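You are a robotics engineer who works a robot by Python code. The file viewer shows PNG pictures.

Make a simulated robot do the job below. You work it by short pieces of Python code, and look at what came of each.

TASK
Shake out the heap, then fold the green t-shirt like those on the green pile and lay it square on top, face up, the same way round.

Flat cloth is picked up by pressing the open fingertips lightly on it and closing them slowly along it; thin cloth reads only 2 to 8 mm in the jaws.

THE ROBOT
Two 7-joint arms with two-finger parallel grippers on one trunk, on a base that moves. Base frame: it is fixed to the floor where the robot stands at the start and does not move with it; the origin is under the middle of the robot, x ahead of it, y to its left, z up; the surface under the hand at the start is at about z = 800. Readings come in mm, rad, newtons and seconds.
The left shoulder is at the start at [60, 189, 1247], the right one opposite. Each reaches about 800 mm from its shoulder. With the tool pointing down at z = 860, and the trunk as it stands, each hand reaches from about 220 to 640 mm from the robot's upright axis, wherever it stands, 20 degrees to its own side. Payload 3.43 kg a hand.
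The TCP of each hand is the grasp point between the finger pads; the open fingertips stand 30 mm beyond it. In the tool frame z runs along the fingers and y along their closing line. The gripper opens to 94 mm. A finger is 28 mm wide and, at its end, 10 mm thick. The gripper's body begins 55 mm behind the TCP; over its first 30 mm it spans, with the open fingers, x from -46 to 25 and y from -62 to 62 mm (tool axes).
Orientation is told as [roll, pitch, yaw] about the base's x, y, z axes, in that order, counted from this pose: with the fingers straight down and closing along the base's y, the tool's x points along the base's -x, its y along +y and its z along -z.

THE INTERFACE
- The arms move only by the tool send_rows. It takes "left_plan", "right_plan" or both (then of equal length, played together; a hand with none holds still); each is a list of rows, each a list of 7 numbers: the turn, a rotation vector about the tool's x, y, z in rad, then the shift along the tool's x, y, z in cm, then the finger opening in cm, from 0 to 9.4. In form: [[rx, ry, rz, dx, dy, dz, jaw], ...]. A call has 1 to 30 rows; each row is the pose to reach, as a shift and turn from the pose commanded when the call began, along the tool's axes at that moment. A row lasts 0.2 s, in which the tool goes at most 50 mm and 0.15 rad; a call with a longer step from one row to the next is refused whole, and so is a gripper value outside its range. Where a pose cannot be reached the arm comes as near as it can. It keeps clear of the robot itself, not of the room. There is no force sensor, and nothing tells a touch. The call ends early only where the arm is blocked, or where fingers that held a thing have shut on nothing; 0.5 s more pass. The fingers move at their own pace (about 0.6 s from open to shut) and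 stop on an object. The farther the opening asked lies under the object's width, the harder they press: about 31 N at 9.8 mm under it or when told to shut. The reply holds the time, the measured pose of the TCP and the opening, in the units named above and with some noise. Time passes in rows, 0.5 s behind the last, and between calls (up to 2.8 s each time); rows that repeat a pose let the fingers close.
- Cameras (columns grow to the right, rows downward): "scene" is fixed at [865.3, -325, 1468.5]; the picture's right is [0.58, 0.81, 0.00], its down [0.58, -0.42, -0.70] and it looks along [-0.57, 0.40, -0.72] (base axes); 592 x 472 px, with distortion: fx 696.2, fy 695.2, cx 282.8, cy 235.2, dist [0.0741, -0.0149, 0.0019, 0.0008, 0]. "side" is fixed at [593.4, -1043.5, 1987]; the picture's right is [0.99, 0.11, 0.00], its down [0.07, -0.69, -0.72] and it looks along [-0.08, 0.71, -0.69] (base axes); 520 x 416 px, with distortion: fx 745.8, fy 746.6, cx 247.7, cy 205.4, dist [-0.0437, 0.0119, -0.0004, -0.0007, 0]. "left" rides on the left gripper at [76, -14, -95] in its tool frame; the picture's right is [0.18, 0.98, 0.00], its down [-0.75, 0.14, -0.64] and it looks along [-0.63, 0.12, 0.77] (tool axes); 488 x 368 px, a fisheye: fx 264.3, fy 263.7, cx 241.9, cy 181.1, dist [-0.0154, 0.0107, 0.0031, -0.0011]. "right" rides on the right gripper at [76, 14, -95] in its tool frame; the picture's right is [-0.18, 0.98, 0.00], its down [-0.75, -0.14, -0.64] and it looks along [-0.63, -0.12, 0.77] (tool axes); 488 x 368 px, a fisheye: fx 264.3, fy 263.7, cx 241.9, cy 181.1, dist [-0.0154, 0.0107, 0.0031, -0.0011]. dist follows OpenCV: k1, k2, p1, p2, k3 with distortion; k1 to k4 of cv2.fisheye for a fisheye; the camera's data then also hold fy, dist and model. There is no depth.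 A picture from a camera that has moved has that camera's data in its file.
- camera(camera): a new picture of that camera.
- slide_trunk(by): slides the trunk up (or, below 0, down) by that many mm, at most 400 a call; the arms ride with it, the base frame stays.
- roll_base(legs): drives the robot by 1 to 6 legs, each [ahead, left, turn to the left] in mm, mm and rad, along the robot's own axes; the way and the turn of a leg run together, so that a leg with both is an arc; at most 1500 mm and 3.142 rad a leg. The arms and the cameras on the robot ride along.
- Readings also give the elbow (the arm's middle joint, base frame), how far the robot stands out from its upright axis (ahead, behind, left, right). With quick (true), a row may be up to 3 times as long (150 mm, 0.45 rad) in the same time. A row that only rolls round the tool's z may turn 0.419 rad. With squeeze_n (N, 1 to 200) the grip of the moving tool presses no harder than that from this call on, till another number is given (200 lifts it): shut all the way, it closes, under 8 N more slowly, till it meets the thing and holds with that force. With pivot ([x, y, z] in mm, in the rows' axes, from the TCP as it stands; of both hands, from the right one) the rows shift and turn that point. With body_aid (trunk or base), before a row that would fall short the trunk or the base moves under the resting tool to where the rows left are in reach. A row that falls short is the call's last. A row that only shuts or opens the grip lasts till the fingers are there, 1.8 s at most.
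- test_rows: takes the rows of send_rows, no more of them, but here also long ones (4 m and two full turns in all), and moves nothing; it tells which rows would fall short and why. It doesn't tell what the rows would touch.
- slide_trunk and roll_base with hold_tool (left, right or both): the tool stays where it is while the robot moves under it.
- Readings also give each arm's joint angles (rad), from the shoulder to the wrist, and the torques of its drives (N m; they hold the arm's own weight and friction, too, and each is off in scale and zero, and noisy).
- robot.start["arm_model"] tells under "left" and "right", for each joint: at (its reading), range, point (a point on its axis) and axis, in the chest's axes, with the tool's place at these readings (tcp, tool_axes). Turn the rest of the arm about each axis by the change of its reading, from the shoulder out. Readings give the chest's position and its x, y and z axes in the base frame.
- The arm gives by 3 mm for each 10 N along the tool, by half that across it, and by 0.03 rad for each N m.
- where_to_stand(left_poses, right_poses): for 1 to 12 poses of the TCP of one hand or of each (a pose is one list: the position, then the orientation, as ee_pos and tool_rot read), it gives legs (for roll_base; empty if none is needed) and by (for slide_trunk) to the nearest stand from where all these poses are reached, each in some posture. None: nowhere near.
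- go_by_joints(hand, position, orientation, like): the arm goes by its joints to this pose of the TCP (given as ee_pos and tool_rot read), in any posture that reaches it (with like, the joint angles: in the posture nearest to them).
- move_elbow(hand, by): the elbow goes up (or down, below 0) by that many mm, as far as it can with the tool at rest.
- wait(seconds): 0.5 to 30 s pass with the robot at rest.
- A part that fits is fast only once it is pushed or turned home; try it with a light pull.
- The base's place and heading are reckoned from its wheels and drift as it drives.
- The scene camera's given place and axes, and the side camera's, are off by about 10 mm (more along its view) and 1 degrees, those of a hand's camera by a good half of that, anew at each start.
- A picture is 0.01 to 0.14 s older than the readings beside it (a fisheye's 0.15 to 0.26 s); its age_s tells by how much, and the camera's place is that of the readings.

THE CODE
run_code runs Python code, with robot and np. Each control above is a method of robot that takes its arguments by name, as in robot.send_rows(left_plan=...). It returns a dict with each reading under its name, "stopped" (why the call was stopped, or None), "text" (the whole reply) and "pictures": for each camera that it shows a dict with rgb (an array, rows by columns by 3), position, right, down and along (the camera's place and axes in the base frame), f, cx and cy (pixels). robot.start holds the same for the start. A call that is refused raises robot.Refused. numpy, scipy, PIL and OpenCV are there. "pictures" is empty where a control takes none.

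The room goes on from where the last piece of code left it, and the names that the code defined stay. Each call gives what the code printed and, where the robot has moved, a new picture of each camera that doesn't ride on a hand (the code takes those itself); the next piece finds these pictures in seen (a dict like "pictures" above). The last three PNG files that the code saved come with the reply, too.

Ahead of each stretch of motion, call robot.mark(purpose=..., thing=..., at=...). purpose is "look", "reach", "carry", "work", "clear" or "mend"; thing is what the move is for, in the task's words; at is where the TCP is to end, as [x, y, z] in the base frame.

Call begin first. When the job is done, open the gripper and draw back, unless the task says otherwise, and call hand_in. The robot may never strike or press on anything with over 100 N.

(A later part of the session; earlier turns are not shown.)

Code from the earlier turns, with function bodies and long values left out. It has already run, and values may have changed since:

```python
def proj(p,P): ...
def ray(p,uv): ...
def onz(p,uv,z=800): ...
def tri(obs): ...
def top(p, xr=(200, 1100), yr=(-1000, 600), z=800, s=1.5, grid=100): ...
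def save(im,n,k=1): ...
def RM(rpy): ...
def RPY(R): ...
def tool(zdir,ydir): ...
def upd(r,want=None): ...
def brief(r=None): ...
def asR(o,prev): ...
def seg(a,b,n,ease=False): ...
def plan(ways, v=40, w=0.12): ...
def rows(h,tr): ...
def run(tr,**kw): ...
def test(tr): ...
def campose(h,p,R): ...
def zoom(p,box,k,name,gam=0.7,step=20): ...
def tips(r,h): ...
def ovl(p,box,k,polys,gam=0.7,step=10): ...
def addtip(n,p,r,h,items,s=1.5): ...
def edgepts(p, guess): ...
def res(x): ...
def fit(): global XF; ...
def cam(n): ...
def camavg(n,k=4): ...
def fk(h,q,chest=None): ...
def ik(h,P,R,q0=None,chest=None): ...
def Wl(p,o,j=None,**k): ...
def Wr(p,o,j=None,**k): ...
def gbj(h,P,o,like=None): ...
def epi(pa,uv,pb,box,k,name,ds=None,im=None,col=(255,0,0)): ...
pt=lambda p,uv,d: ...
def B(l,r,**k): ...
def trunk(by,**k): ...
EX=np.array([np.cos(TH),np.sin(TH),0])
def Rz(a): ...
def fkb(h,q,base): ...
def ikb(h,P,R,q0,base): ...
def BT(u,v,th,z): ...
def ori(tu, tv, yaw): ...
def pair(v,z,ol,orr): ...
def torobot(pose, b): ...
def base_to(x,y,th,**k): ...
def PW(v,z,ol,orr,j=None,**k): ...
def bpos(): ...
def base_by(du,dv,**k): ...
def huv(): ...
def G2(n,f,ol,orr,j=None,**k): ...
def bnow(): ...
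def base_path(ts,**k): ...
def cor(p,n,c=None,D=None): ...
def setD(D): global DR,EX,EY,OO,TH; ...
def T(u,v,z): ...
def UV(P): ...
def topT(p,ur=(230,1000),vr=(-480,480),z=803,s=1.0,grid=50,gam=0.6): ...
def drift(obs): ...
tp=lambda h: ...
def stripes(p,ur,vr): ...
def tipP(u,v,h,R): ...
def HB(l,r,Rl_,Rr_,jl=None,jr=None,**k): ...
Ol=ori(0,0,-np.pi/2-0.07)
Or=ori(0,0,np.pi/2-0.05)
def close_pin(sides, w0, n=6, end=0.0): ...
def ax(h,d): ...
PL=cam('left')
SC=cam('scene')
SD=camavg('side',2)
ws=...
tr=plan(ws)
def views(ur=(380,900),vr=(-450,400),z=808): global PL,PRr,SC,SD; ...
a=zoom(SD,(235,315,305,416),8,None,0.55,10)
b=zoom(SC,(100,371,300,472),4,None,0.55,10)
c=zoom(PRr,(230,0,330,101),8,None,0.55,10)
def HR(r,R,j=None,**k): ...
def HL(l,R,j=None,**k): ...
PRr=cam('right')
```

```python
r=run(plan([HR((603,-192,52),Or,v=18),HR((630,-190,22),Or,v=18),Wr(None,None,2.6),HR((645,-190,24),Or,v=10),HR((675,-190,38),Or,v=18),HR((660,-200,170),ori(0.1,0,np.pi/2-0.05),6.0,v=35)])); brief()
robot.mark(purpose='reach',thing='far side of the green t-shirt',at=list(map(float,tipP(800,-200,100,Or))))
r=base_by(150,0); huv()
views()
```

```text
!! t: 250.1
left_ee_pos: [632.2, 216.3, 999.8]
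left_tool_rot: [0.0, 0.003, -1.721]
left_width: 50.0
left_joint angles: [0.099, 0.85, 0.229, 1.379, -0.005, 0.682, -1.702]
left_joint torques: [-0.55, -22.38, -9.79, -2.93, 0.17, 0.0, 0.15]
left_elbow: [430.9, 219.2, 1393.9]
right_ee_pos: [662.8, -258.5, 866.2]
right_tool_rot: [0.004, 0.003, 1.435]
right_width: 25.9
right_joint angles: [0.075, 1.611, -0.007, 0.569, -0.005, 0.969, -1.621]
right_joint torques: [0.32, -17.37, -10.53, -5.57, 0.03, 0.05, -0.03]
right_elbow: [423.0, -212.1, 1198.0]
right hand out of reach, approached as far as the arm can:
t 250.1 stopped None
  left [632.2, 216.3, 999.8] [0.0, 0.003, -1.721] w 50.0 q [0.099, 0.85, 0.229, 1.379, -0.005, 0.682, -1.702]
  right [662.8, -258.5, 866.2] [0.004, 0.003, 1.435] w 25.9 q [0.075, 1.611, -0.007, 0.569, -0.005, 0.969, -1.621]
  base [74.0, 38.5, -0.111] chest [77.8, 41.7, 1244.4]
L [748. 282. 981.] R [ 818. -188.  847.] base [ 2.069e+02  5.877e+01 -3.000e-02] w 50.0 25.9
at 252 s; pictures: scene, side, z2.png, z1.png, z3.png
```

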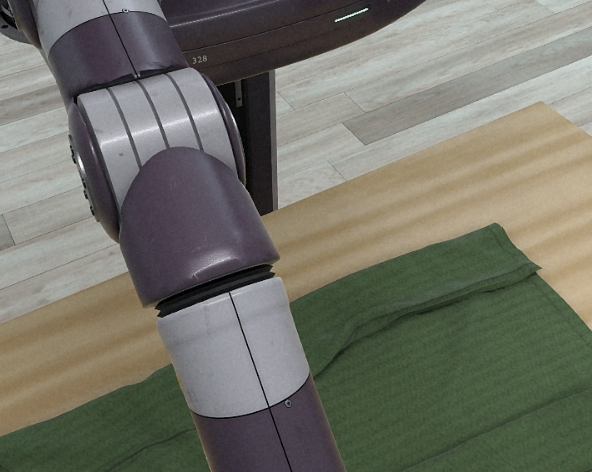

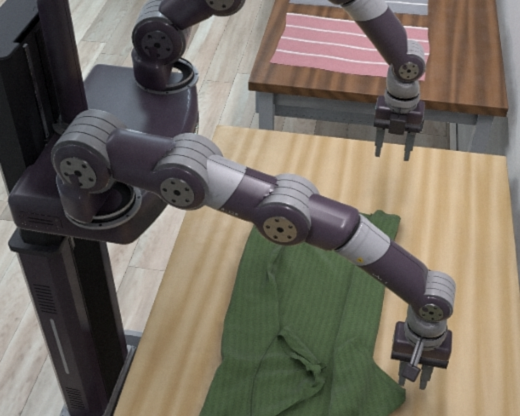

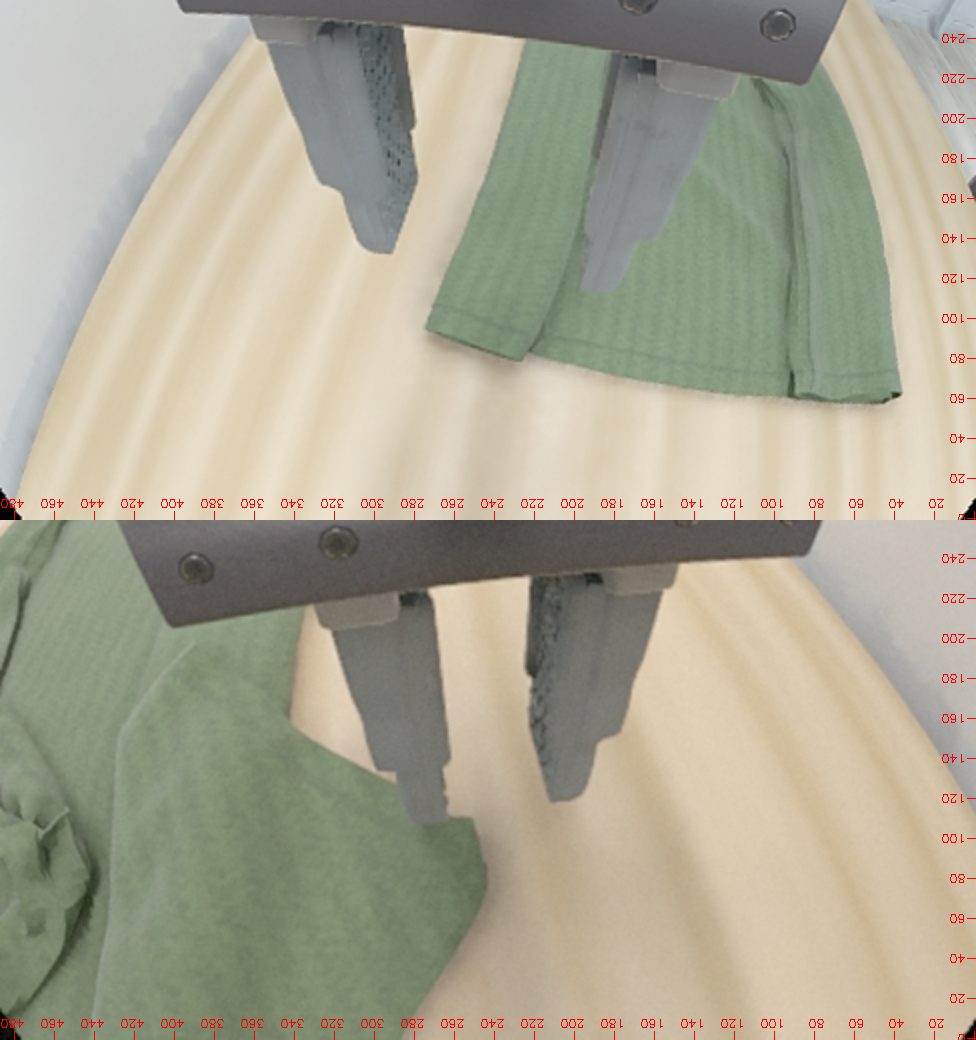

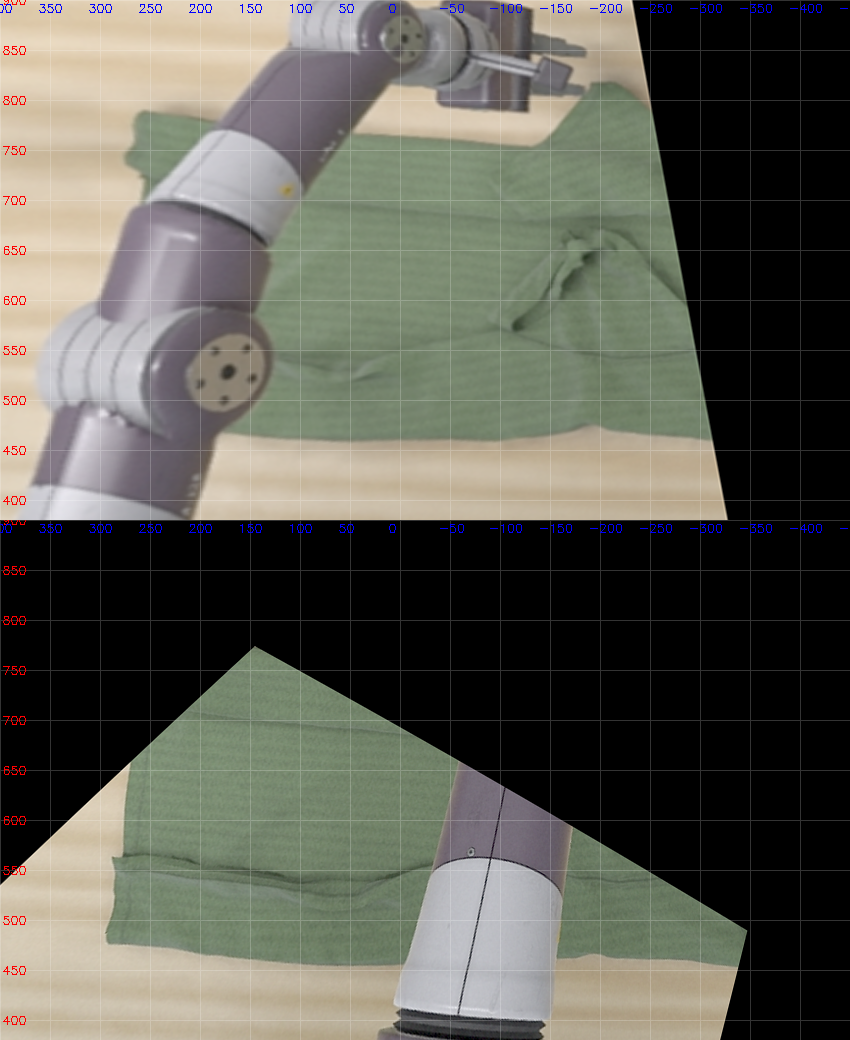

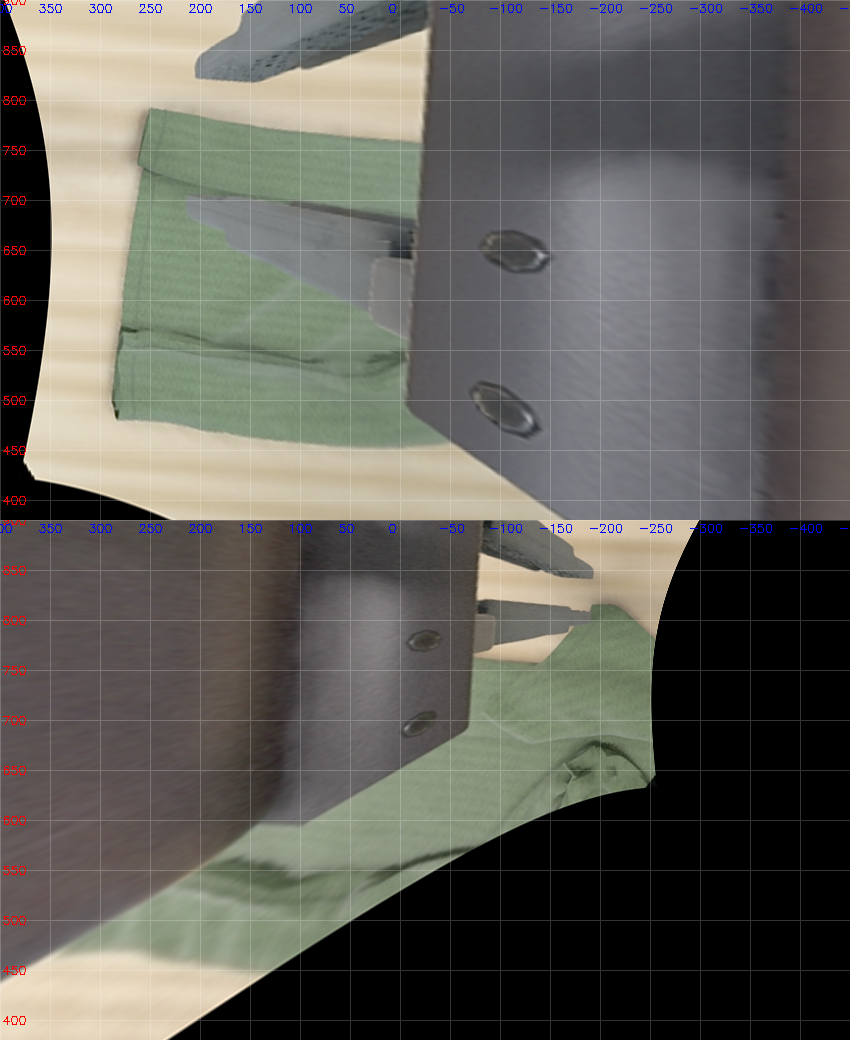

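```python
r=base_by(60,0,hold_tool='both'); huv()
Olf=ori(0.5,0,-np.pi/2-0.15); Or=ori(0,0,np.pi/2-0.05)
ws=[HB((715,275,75),(803,-203,25),Olf,Or,4.0,5.6,v=30)]
tr=plan(ws); t=test(plan(ws+[HB((735,240,15),(803,-203,1),Olf,Or),HB((700,243,25),(680,-195,95),Olf,Or),HB((665,248,14),(543,-187,25),Olf,Or)]))
if 'every row' in t['text']:
    r=run(tr); brief(); views(ur=(600,900))
```

```text
L [748. 282. 981.] R [ 818. -188.  847.] base [ 2.6995e+02  5.7220e+01 -3.0000e-02] w 50.0 25.9
15 rows: left hand would fall short: row 5, 6, 7, 8, 9, 10, 11, 12, 13, 14, 15 (row 5: joint 3, 7 at its end (1 is at the shoulder); short by 22.0 mm and 0.105 rad; another posture of the arm reaches the last pose; with body_aid the robot looks for a place from which the rows are in reach)
at 255 s; pictures: scene, side
```

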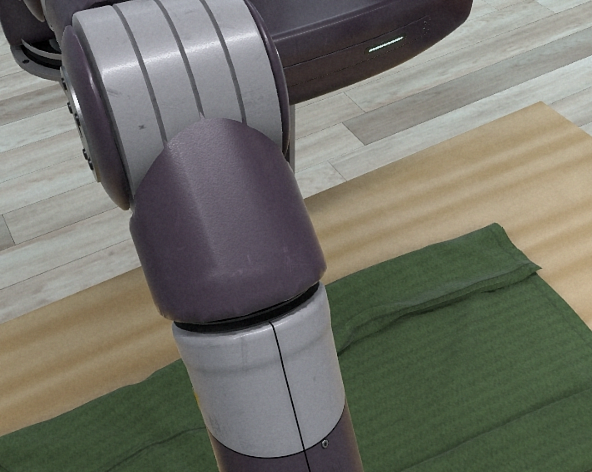

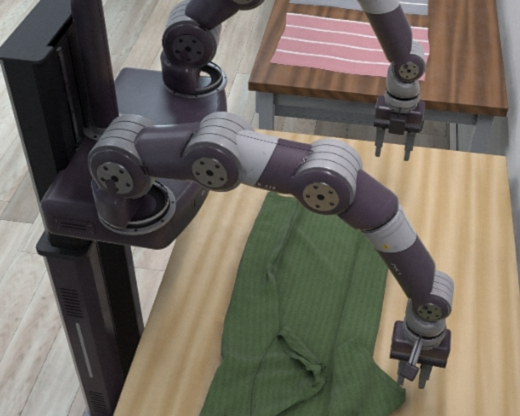

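```python
P=tipP(718,262,60,Olf); a=ikb('left',P,Olf,[0.05,0.5,1.0,1.5,0,-0.4,-1.7],bnow()); print(a)
if a[1]<1 and a[0][5]<-0.15:
    gbj('left',P,Olf,a[0])
    r=run(plan([HB((722,245,35),(803,-203,22),Olf,Or,4.0,5.6,v=20)])); brief(); views(ur=(600,900))
```

```text
(array([ 0.1 ,  0.53,  1.09,  1.53, -0.07, -0.51, -1.72]), 0.0, 0.0, 321)
t 257.6 stopped None
  left [736.7, 172.2, 862.2] [0.494, 0.071, -1.787] w 40.0 q [0.031, 0.855, 0.695, 1.745, -0.002, -0.654, -1.723]
  right [797.4, -285.3, 851.5] [0.005, 0.005, 1.435] w 55.9 q [0.119, 1.302, 0.145, 1.14, -0.01, 0.557, -1.658]
  base [284.6, 21.4, -0.118] chest [286.9, 21.9, 1242.2]
at 258 s; pictures: scene, side, z2.png, z1.png, z3.png
```

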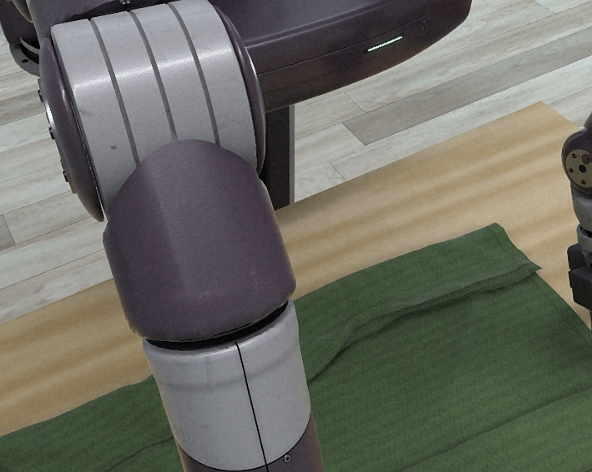

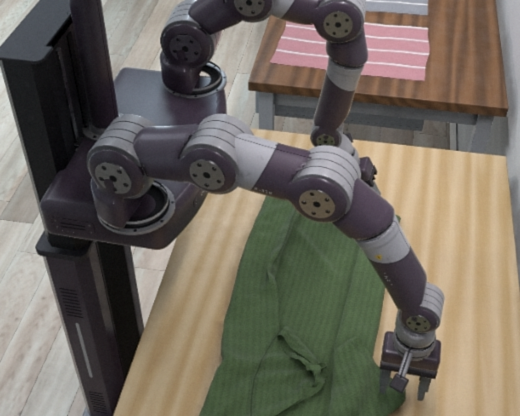

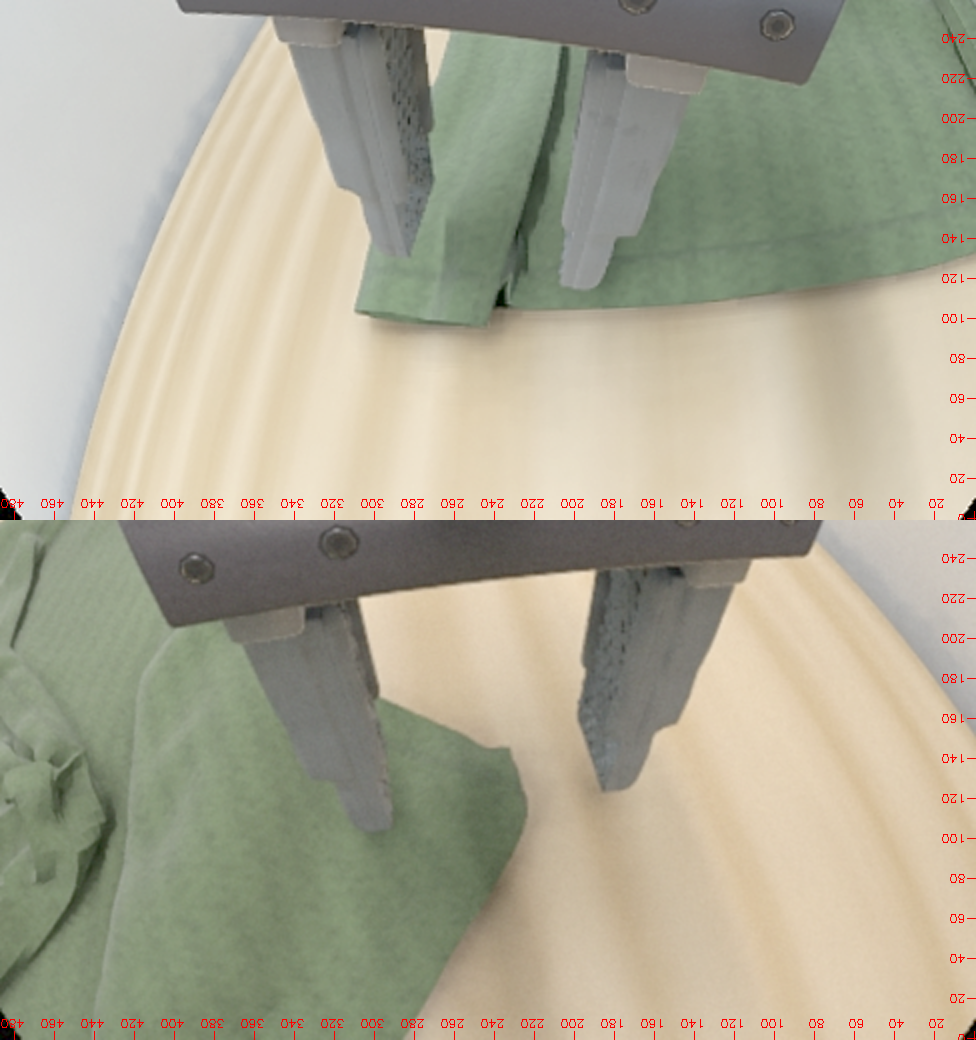

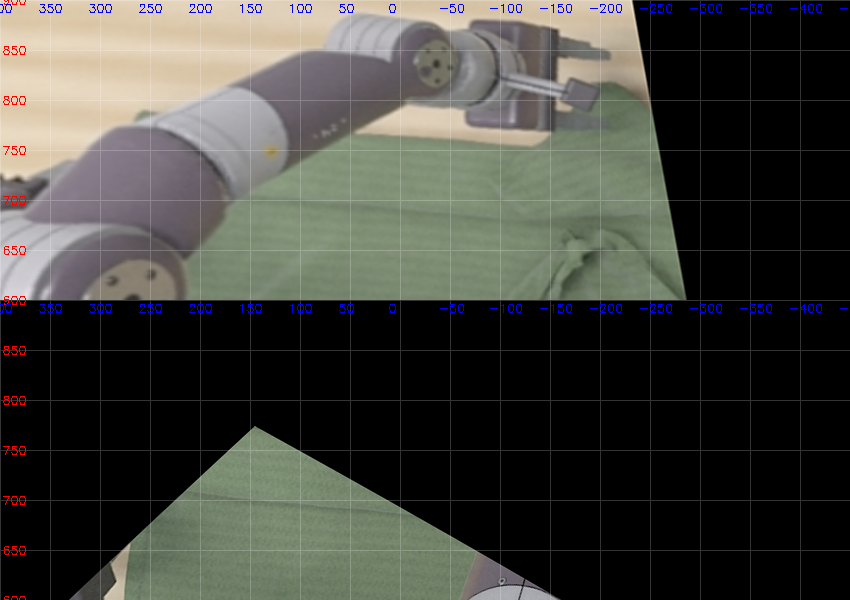

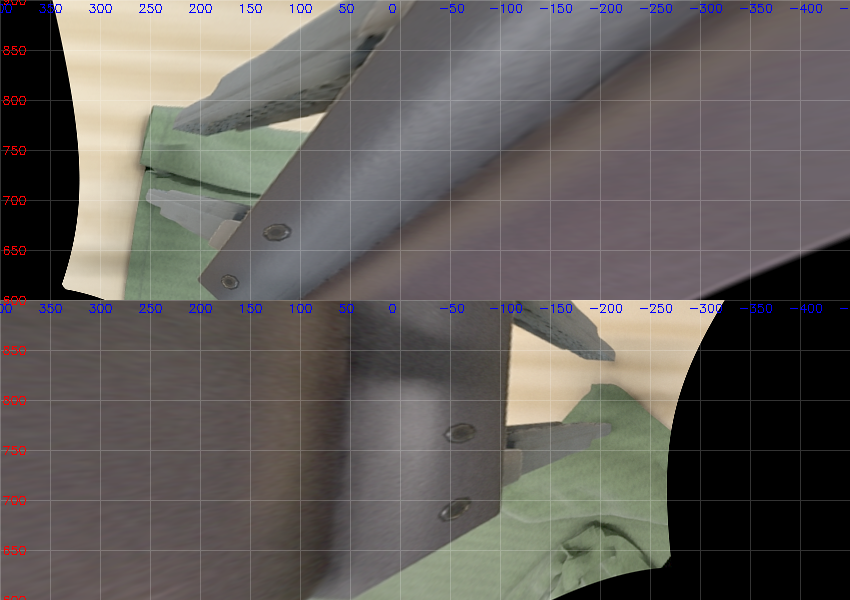

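```python
PL=camavg('left',6)
im=zoom(PL,(190,80,330,240),8,None,0.4,10); save(np.rot90(im,2).copy(),'z1')
```

```text
at 258 s; pictures: z1.png
```

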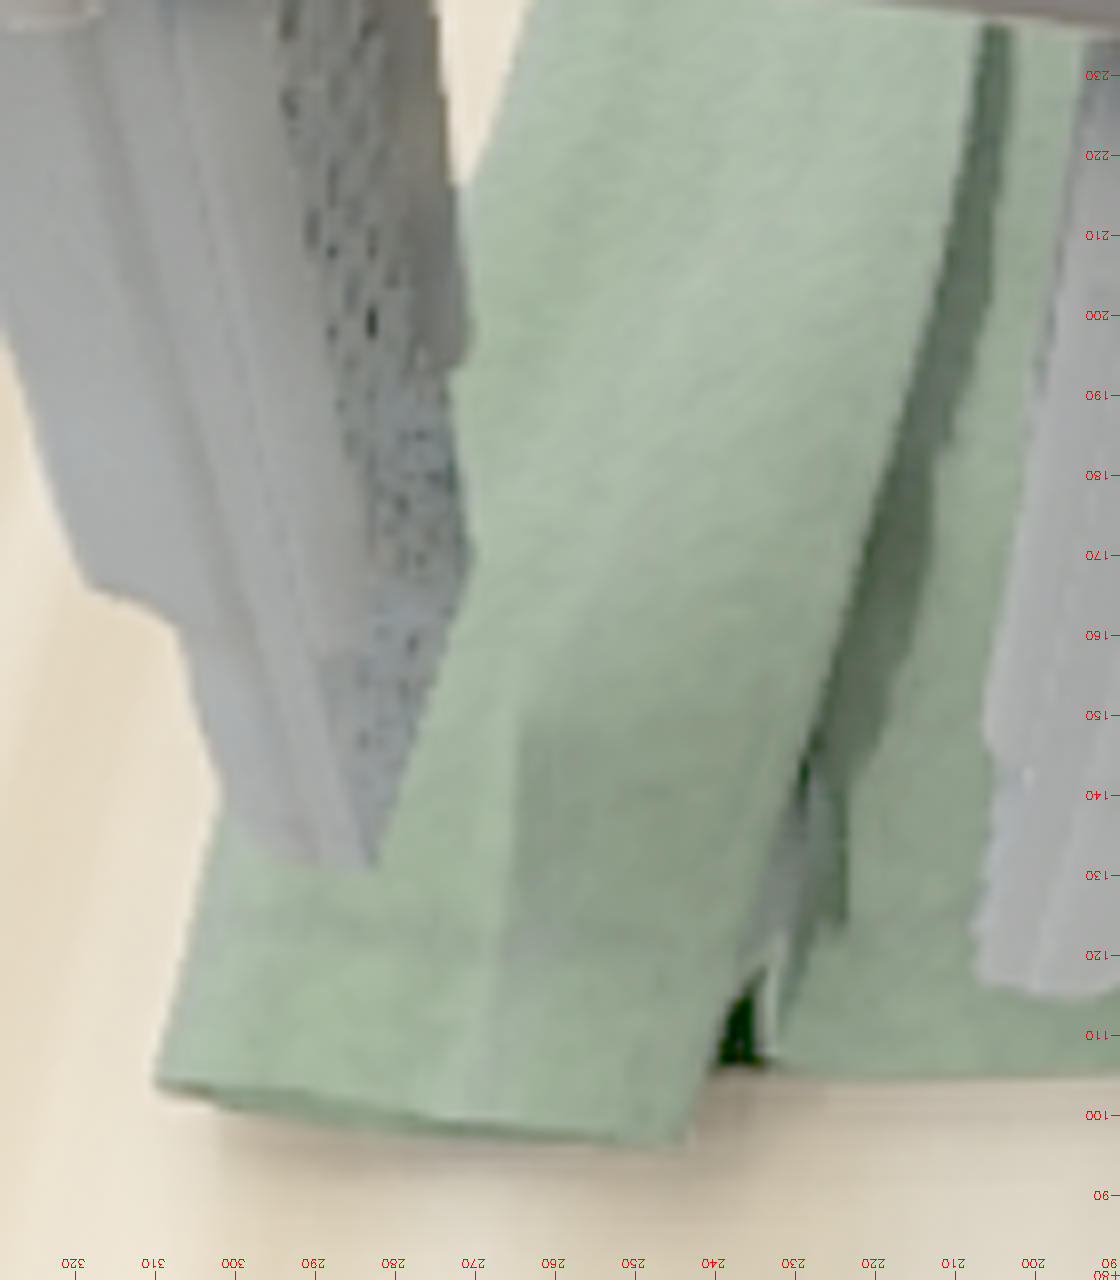

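```python
ws=[HB((724,236,18),(803,-205,8),Olf,Or,4.0,5.6,v=12),HB((753,233,18),(803,-205,1),Olf,Or,v=8)]
r=run(plan(ws)); brief()
r=run(close_pin({h:ax(h,-EX) for h in('left','right')},dict(left=4.0,right=5.6))); brief()
robot.mark(purpose='work',thing='fold the far side of the green t-shirt in',at=list(map(float,tipP(545,-188,25,Or))))
r=run(plan([HB((728,235,30),(765,-203,45),Olf,Or)],v=15)); brief(); views(ur=(600,900))
```

```text
t 259.2 stopped None
  left [766.1, 157.5, 846.2] [0.49, 0.071, -1.789] w 39.8 q [-0.009, 0.941, 0.641, 1.623, 0.033, -0.56, -1.717]
  right [796.6, -287.9, 830.3] [0.005, 0.005, 1.435] w 55.9 q [0.124, 1.37, 0.14, 1.082, -0.01, 0.553, -1.663]
  base [284.6, 21.4, -0.118] chest [286.5, 21.8, 1242.2]
t 266.2 stopped None
  left [753.3, 161.3, 837.7] [0.494, 0.068, -1.787] w 0.0 q [0.0, 0.955, 0.668, 1.632, 0.019, -0.613, -1.709]
  right [774.0, -284.6, 830.6] [0.0, -0.002, 1.435] w 3.4 q [0.131, 1.288, 0.201, 1.197, 0.002, 0.452, -1.682]
  base [284.6, 21.4, -0.118] chest [286.8, 21.9, 1242.2]
t 267.6 stopped None
  left [741.4, 161.6, 856.9] [0.494, 0.068, -1.787] w 0.0 q [-0.003, 0.874, 0.689, 1.712, 0.021, -0.635, -1.709]
  right [758.8, -282.4, 874.1] [0.002, -0.002, 1.435] w 3.4 q [0.134, 1.114, 0.243, 1.36, 0.002, 0.426, -1.686]
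  base [284.6, 21.4, -0.118] chest [286.9, 21.8, 1242.2]
at 268 s; pictures: scene, side, z2.png, z1.png, z3.png
```

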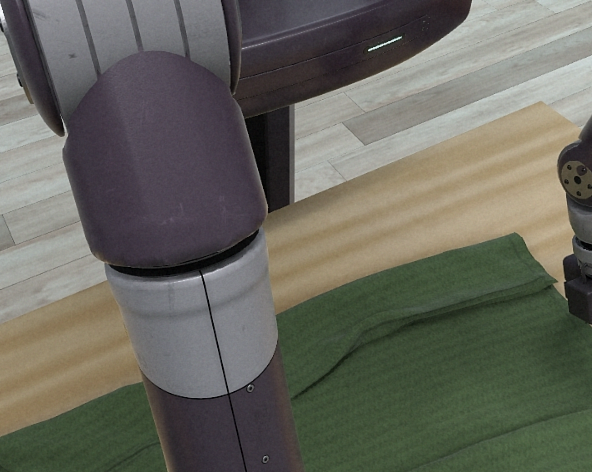

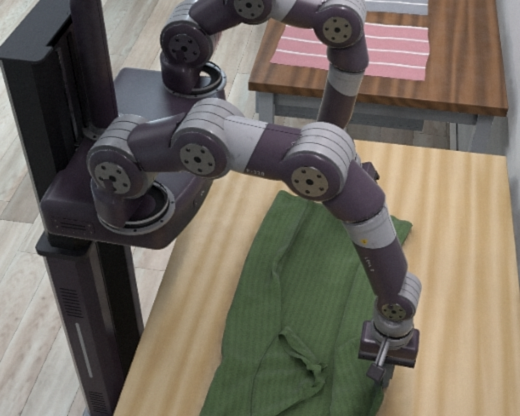

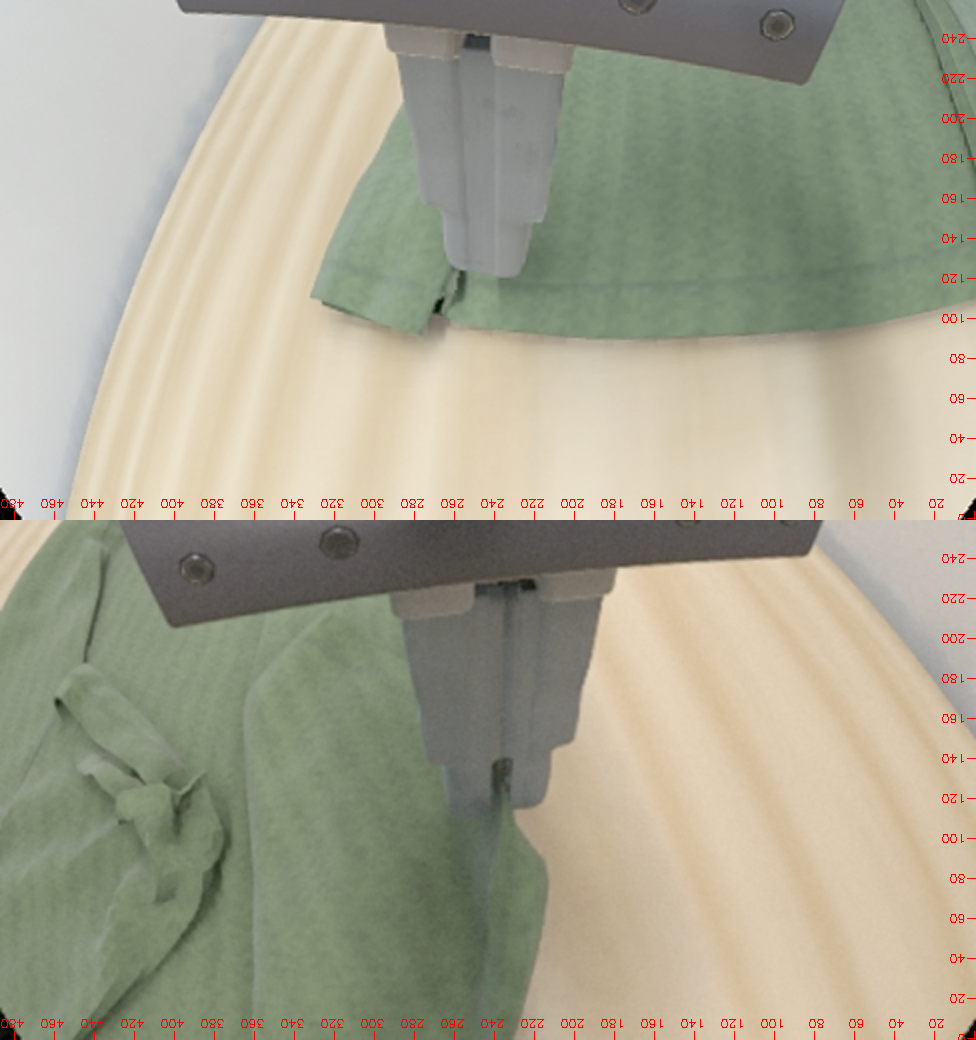

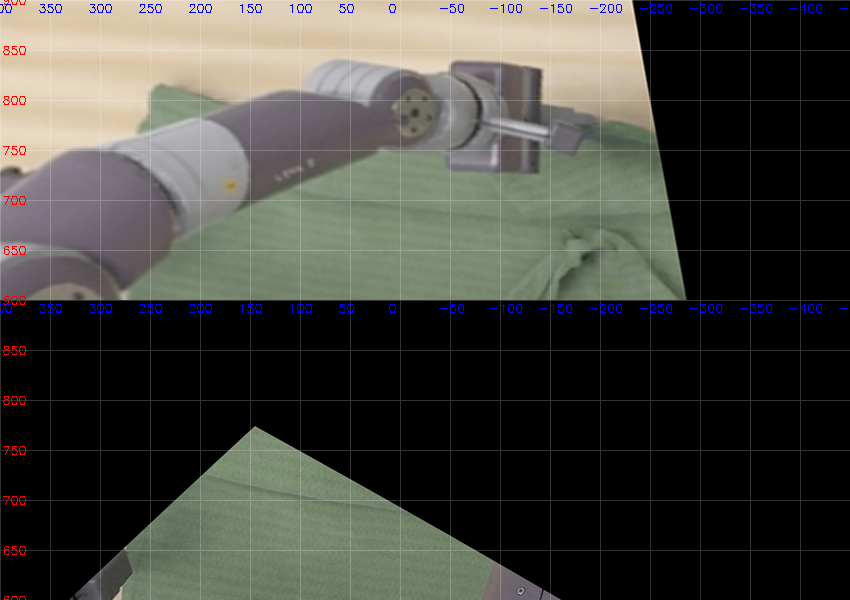

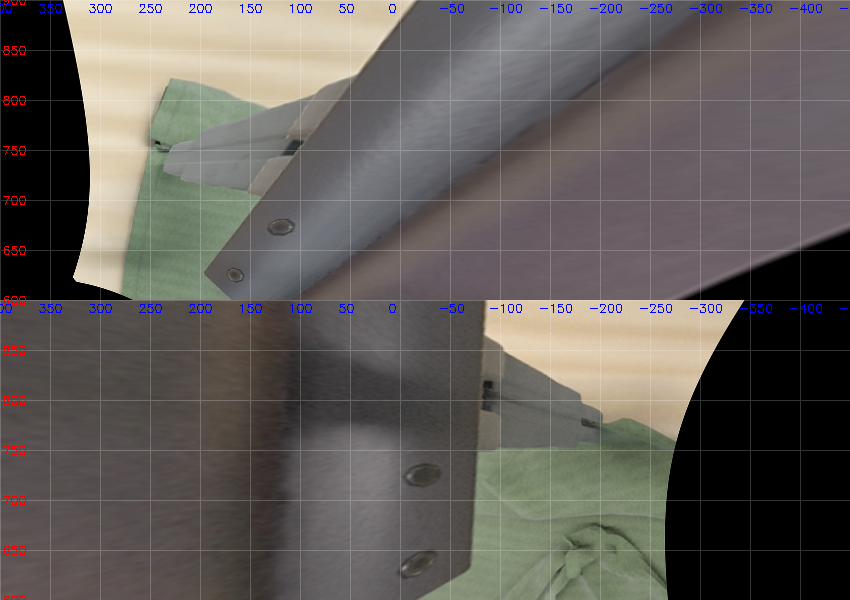

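```python
print(UV(onz(PL,[(276,92),(332,110),(262,100)],812)).round())
Ol2=ori(0,0,-np.pi/2-0.25)
ws=[HL((750,232,45),ori(0.25,-0.008,-np.pi/2-0.2),4.6,v=20,w=0.09),HL((767,224,35),Ol2,4.6,v=20,w=0.09),HL((767,224,7),Ol2,v=10)]
tr=plan(ws); t=test(tr)
if 'every row' in t['text']:
    robot.mark(purpose='mend',thing='far hem corner of the green t-shirt',at=list(map(float,tipP(767,224,7,Ol2))))
    r=run(tr); brief()
    PL=camavg('left',2); im=zoom(PL,(140,70,360,240),5,None,0.5,10); save(np.rot90(im,2).copy(),'z1')
```

```text
[[760. 254. 812.]
 [817. 233. 812.]
 [750. 250. 812.]]
9 rows: every row is in reach
t 269.8 stopped None
  left [794.5, 146.1, 837.6] [-0.004, 0.0, -1.906] w 45.8 q [-0.019, 1.15, 0.335, 1.306, 0.0, 0.351, -1.773]
  right [758.8, -282.4, 874.3] [0.0, -0.002, 1.435] w 3.4 q [0.134, 1.112, 0.244, 1.361, 0.002, 0.424, -1.686]
  base [284.6, 21.4, -0.118] chest [287.0, 21.8, 1242.2]
at 270 s; pictures: scene, side, z1.png
```

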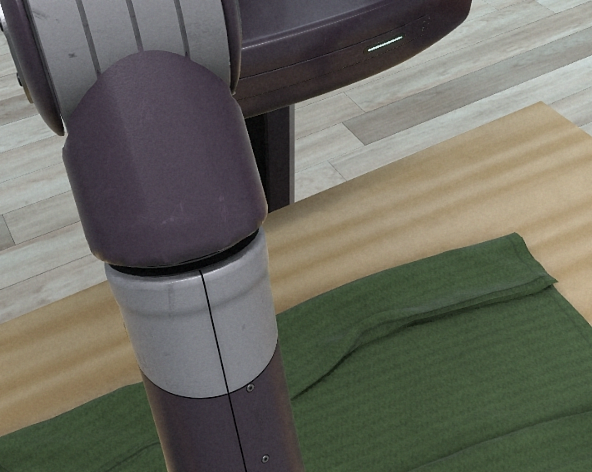

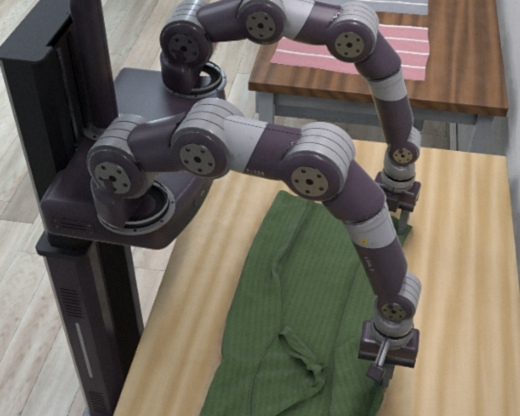

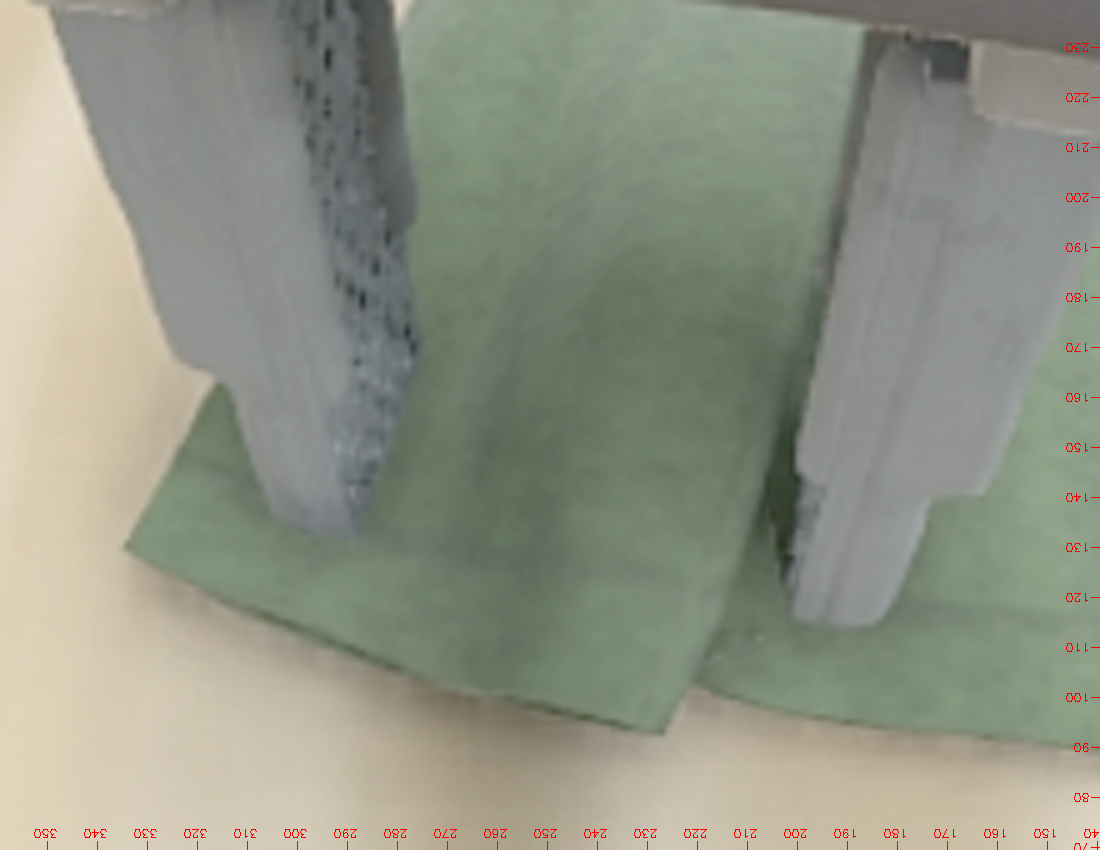

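```python
r=run(close_pin({'left':ax('left',EX)},dict(left=4.6),n=5)); print(r['left_width'],r['left_ee_pos'])
r=run(plan([HL((775,224,40),Ol2,v=14)])); brief()
PL=camavg('left',2); im=zoom(PL,(100,30,380,240),4,None,0.5,10); save(np.rot90(im,2).copy(),'z1')
```

```text
4.6 [812.2, 139.9, 837.8]
t 273.2 stopped None
  left [802.5, 145.5, 870.4] [-0.002, 0.0, -1.904] w 4.6 q [-0.017, 1.068, 0.326, 1.347, 0.002, 0.4, -1.777]
  right [758.8, -282.3, 874.3] [0.0, -0.002, 1.435] w 3.4 q [0.134, 1.112, 0.244, 1.361, 0.002, 0.424, -1.686]
  base [284.6, 21.4, -0.118] chest [287.0, 21.8, 1242.2]
at 273 s; pictures: scene, side, z1.png
```

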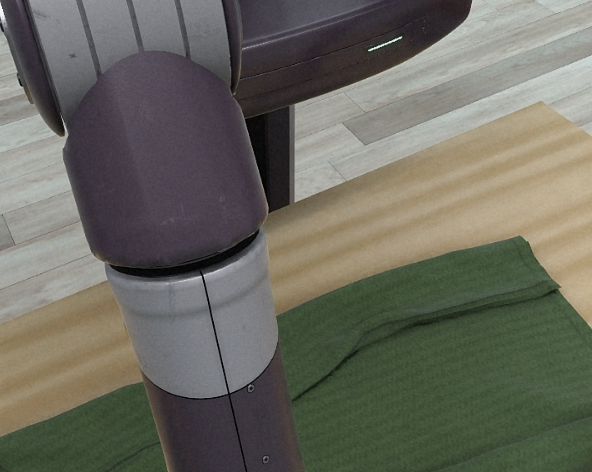

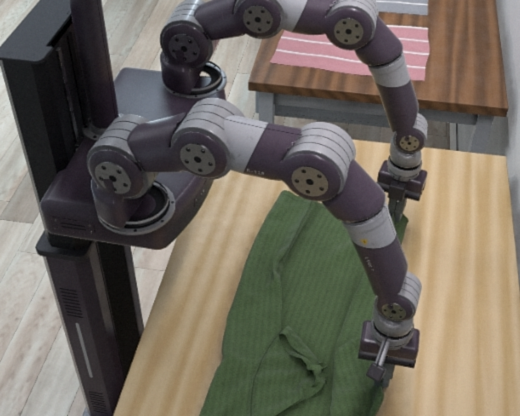

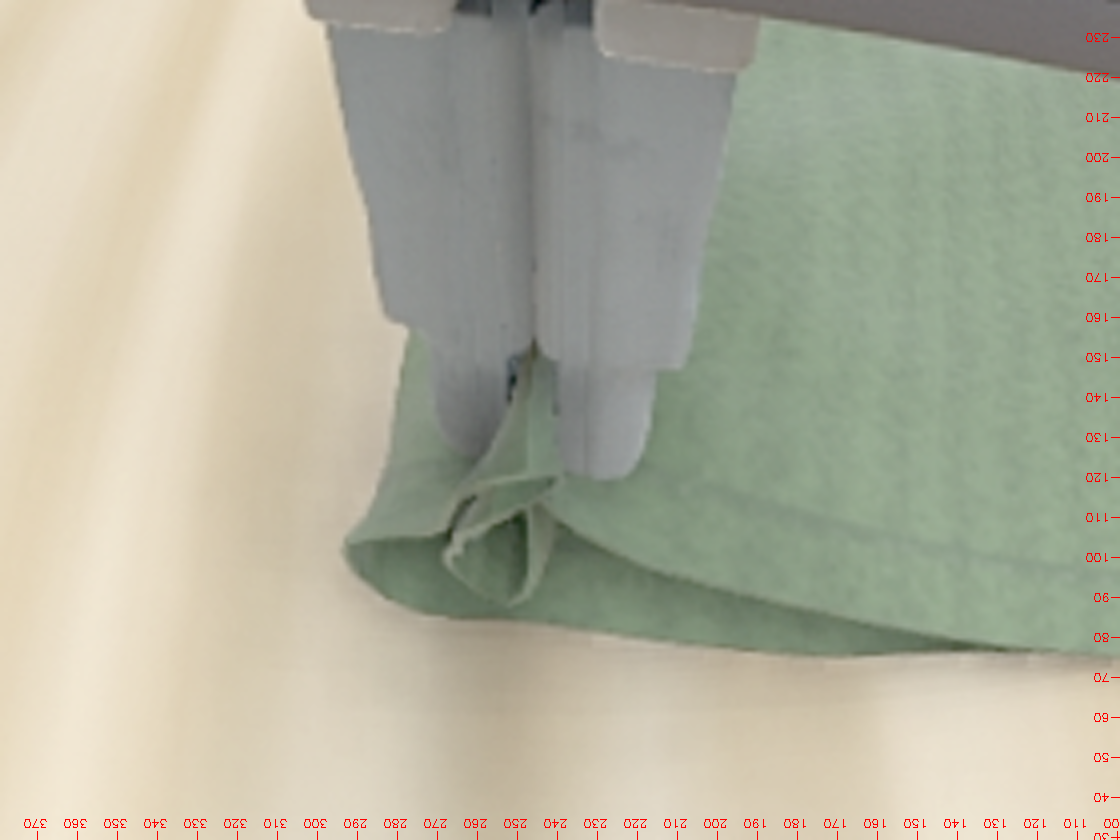

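```python
robot.mark(purpose='work',thing='fold the far side of the green t-shirt in',at=list(map(float,tipP(550,-188,25,Or))))
ws=[HB((770,226,42),(730,-201,78),Ol2,Or),HB((762,228,42),(680,-198,92),Ol2,Or),HB((752,231,38),(620,-194,76),Ol2,Or),HB((740,234,26),(578,-191,45),Ol2,Or),HB((728,237,16),(552,-189,26),Ol2,Or)]
tr=plan(ws,v=22); t=test(tr)
if 'every row' in t['text']:
    r=run(tr); brief(); views(ur=(400,900))
```

```text
14 rows: every row is in reach
t 276.7 stopped None
  left [756.7, 162.0, 847.0] [0.0, -0.001, -1.906] w 4.6 q [0.01, 1.042, 0.419, 1.459, 0.007, 0.22, -1.808]
  right [548.6, -250.5, 855.2] [0.0, 0.002, 1.435] w 3.4 q [0.22, 0.846, 0.641, 1.939, 0.005, -0.286, -1.775]
  base [284.6, 21.4, -0.118] chest [286.5, 21.9, 1246.2]
at 277 s; pictures: scene, side, z2.png, z1.png, z3.png
```

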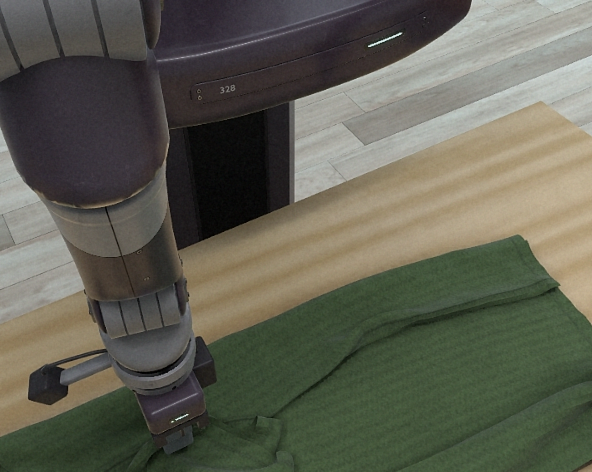

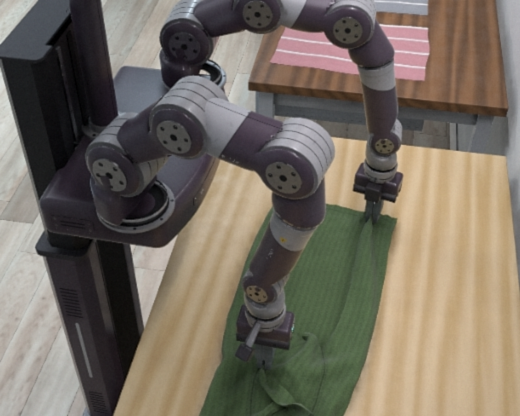

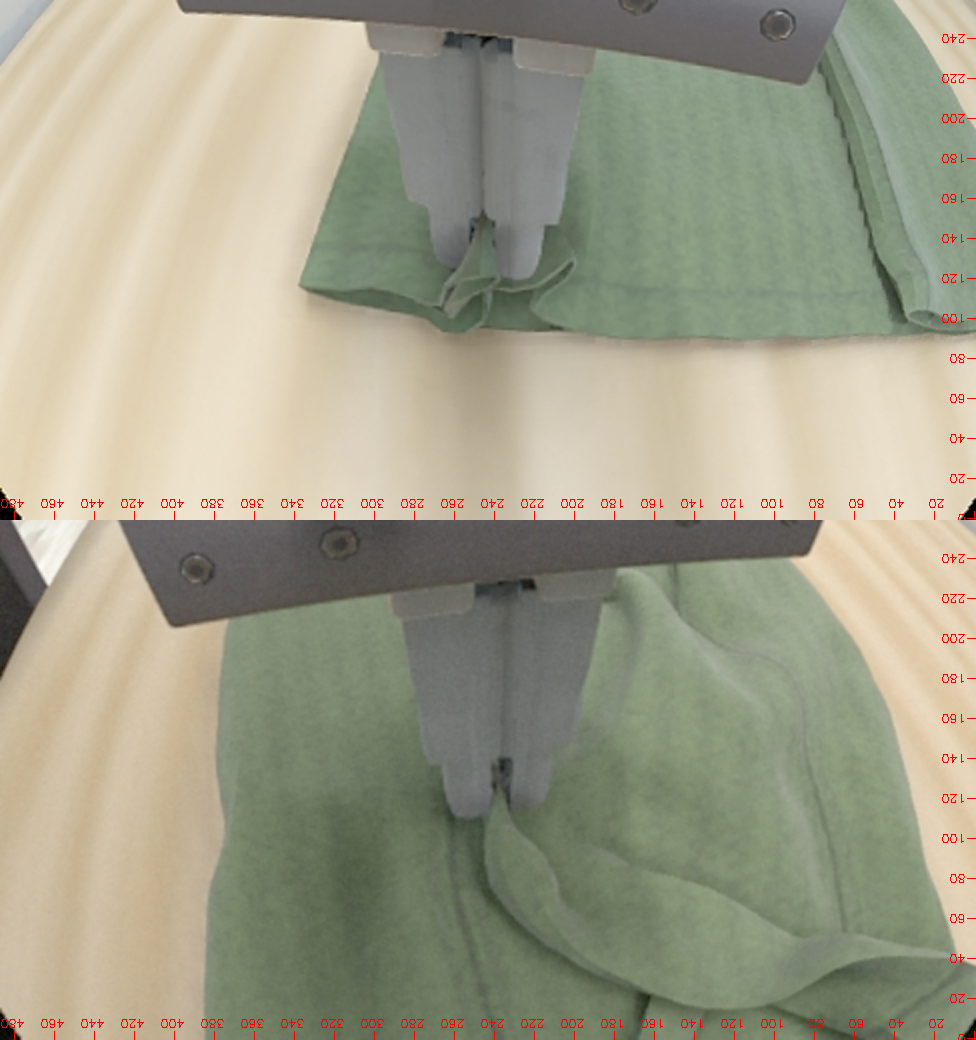

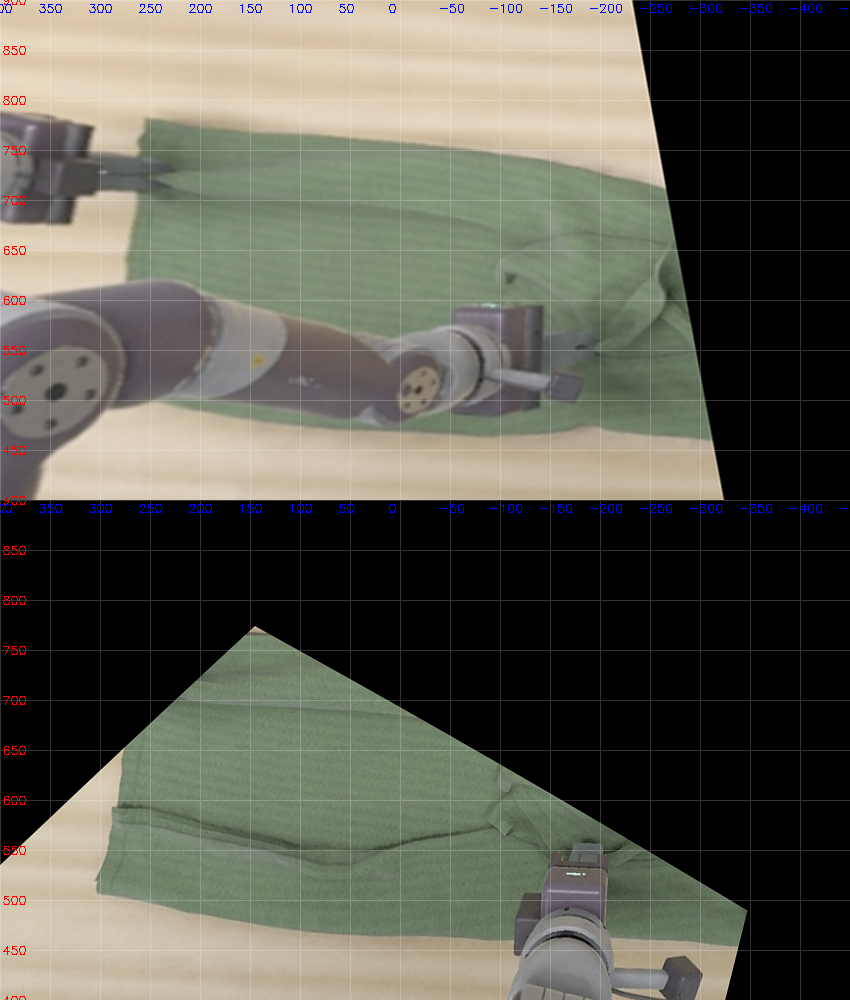

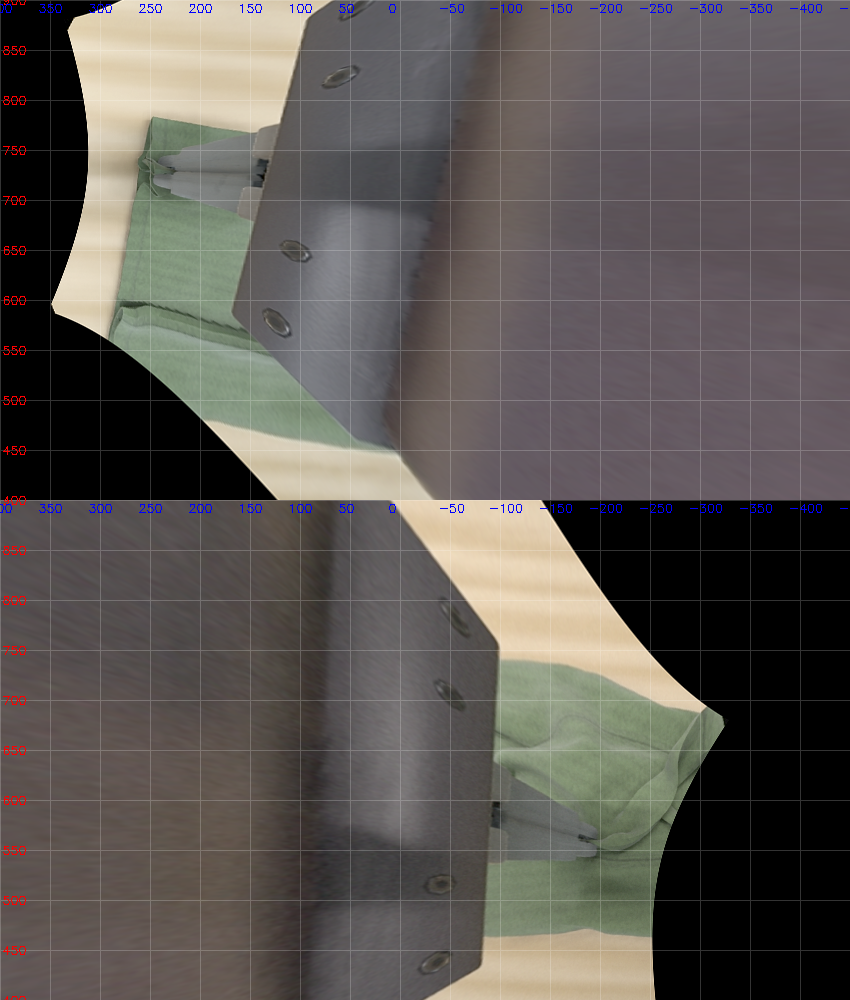

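```python
ws=[HB((728,237,13),(562,-195,22),Ol2,Or,v=10),B((None,None,2.4),(None,None,2.4)),HB((722,237,24),(552,-197,28),Ol2,Or,v=10),HB((685,242,34),(510,-200,42),Ol2,Or,v=16),HB((660,260,200),(600,-220,210),Ol2,Or,5.5,5.5,v=35)]
tr=plan(ws); t=test(tr)
if 'every row' in t['text']:
    robot.mark(purpose='clear',thing='far side of the green t-shirt',at=list(map(float,tipP(600,-220,210,Or))))
    r=run(tr); brief(); views(ur=(400,900))
```

```text
14 rows: every row is in reach
t 284.8 stopped None
  left [690.5, 191.3, 1030.7] [0.0, 0.0, -1.904] w 55.0 q [0.077, 0.38, 0.41, 1.988, 0.0, 0.361, -1.868]
  right [592.3, -285.1, 1039.0] [-0.005, 0.002, 1.434] w 54.8 q [0.283, 0.319, 0.377, 2.147, 0.0, 0.293, -1.831]
  base [284.6, 21.4, -0.118] chest [285.0, 22.4, 1242.2]
at 285 s; pictures: scene, side, z2.png, z1.png, z3.png
```

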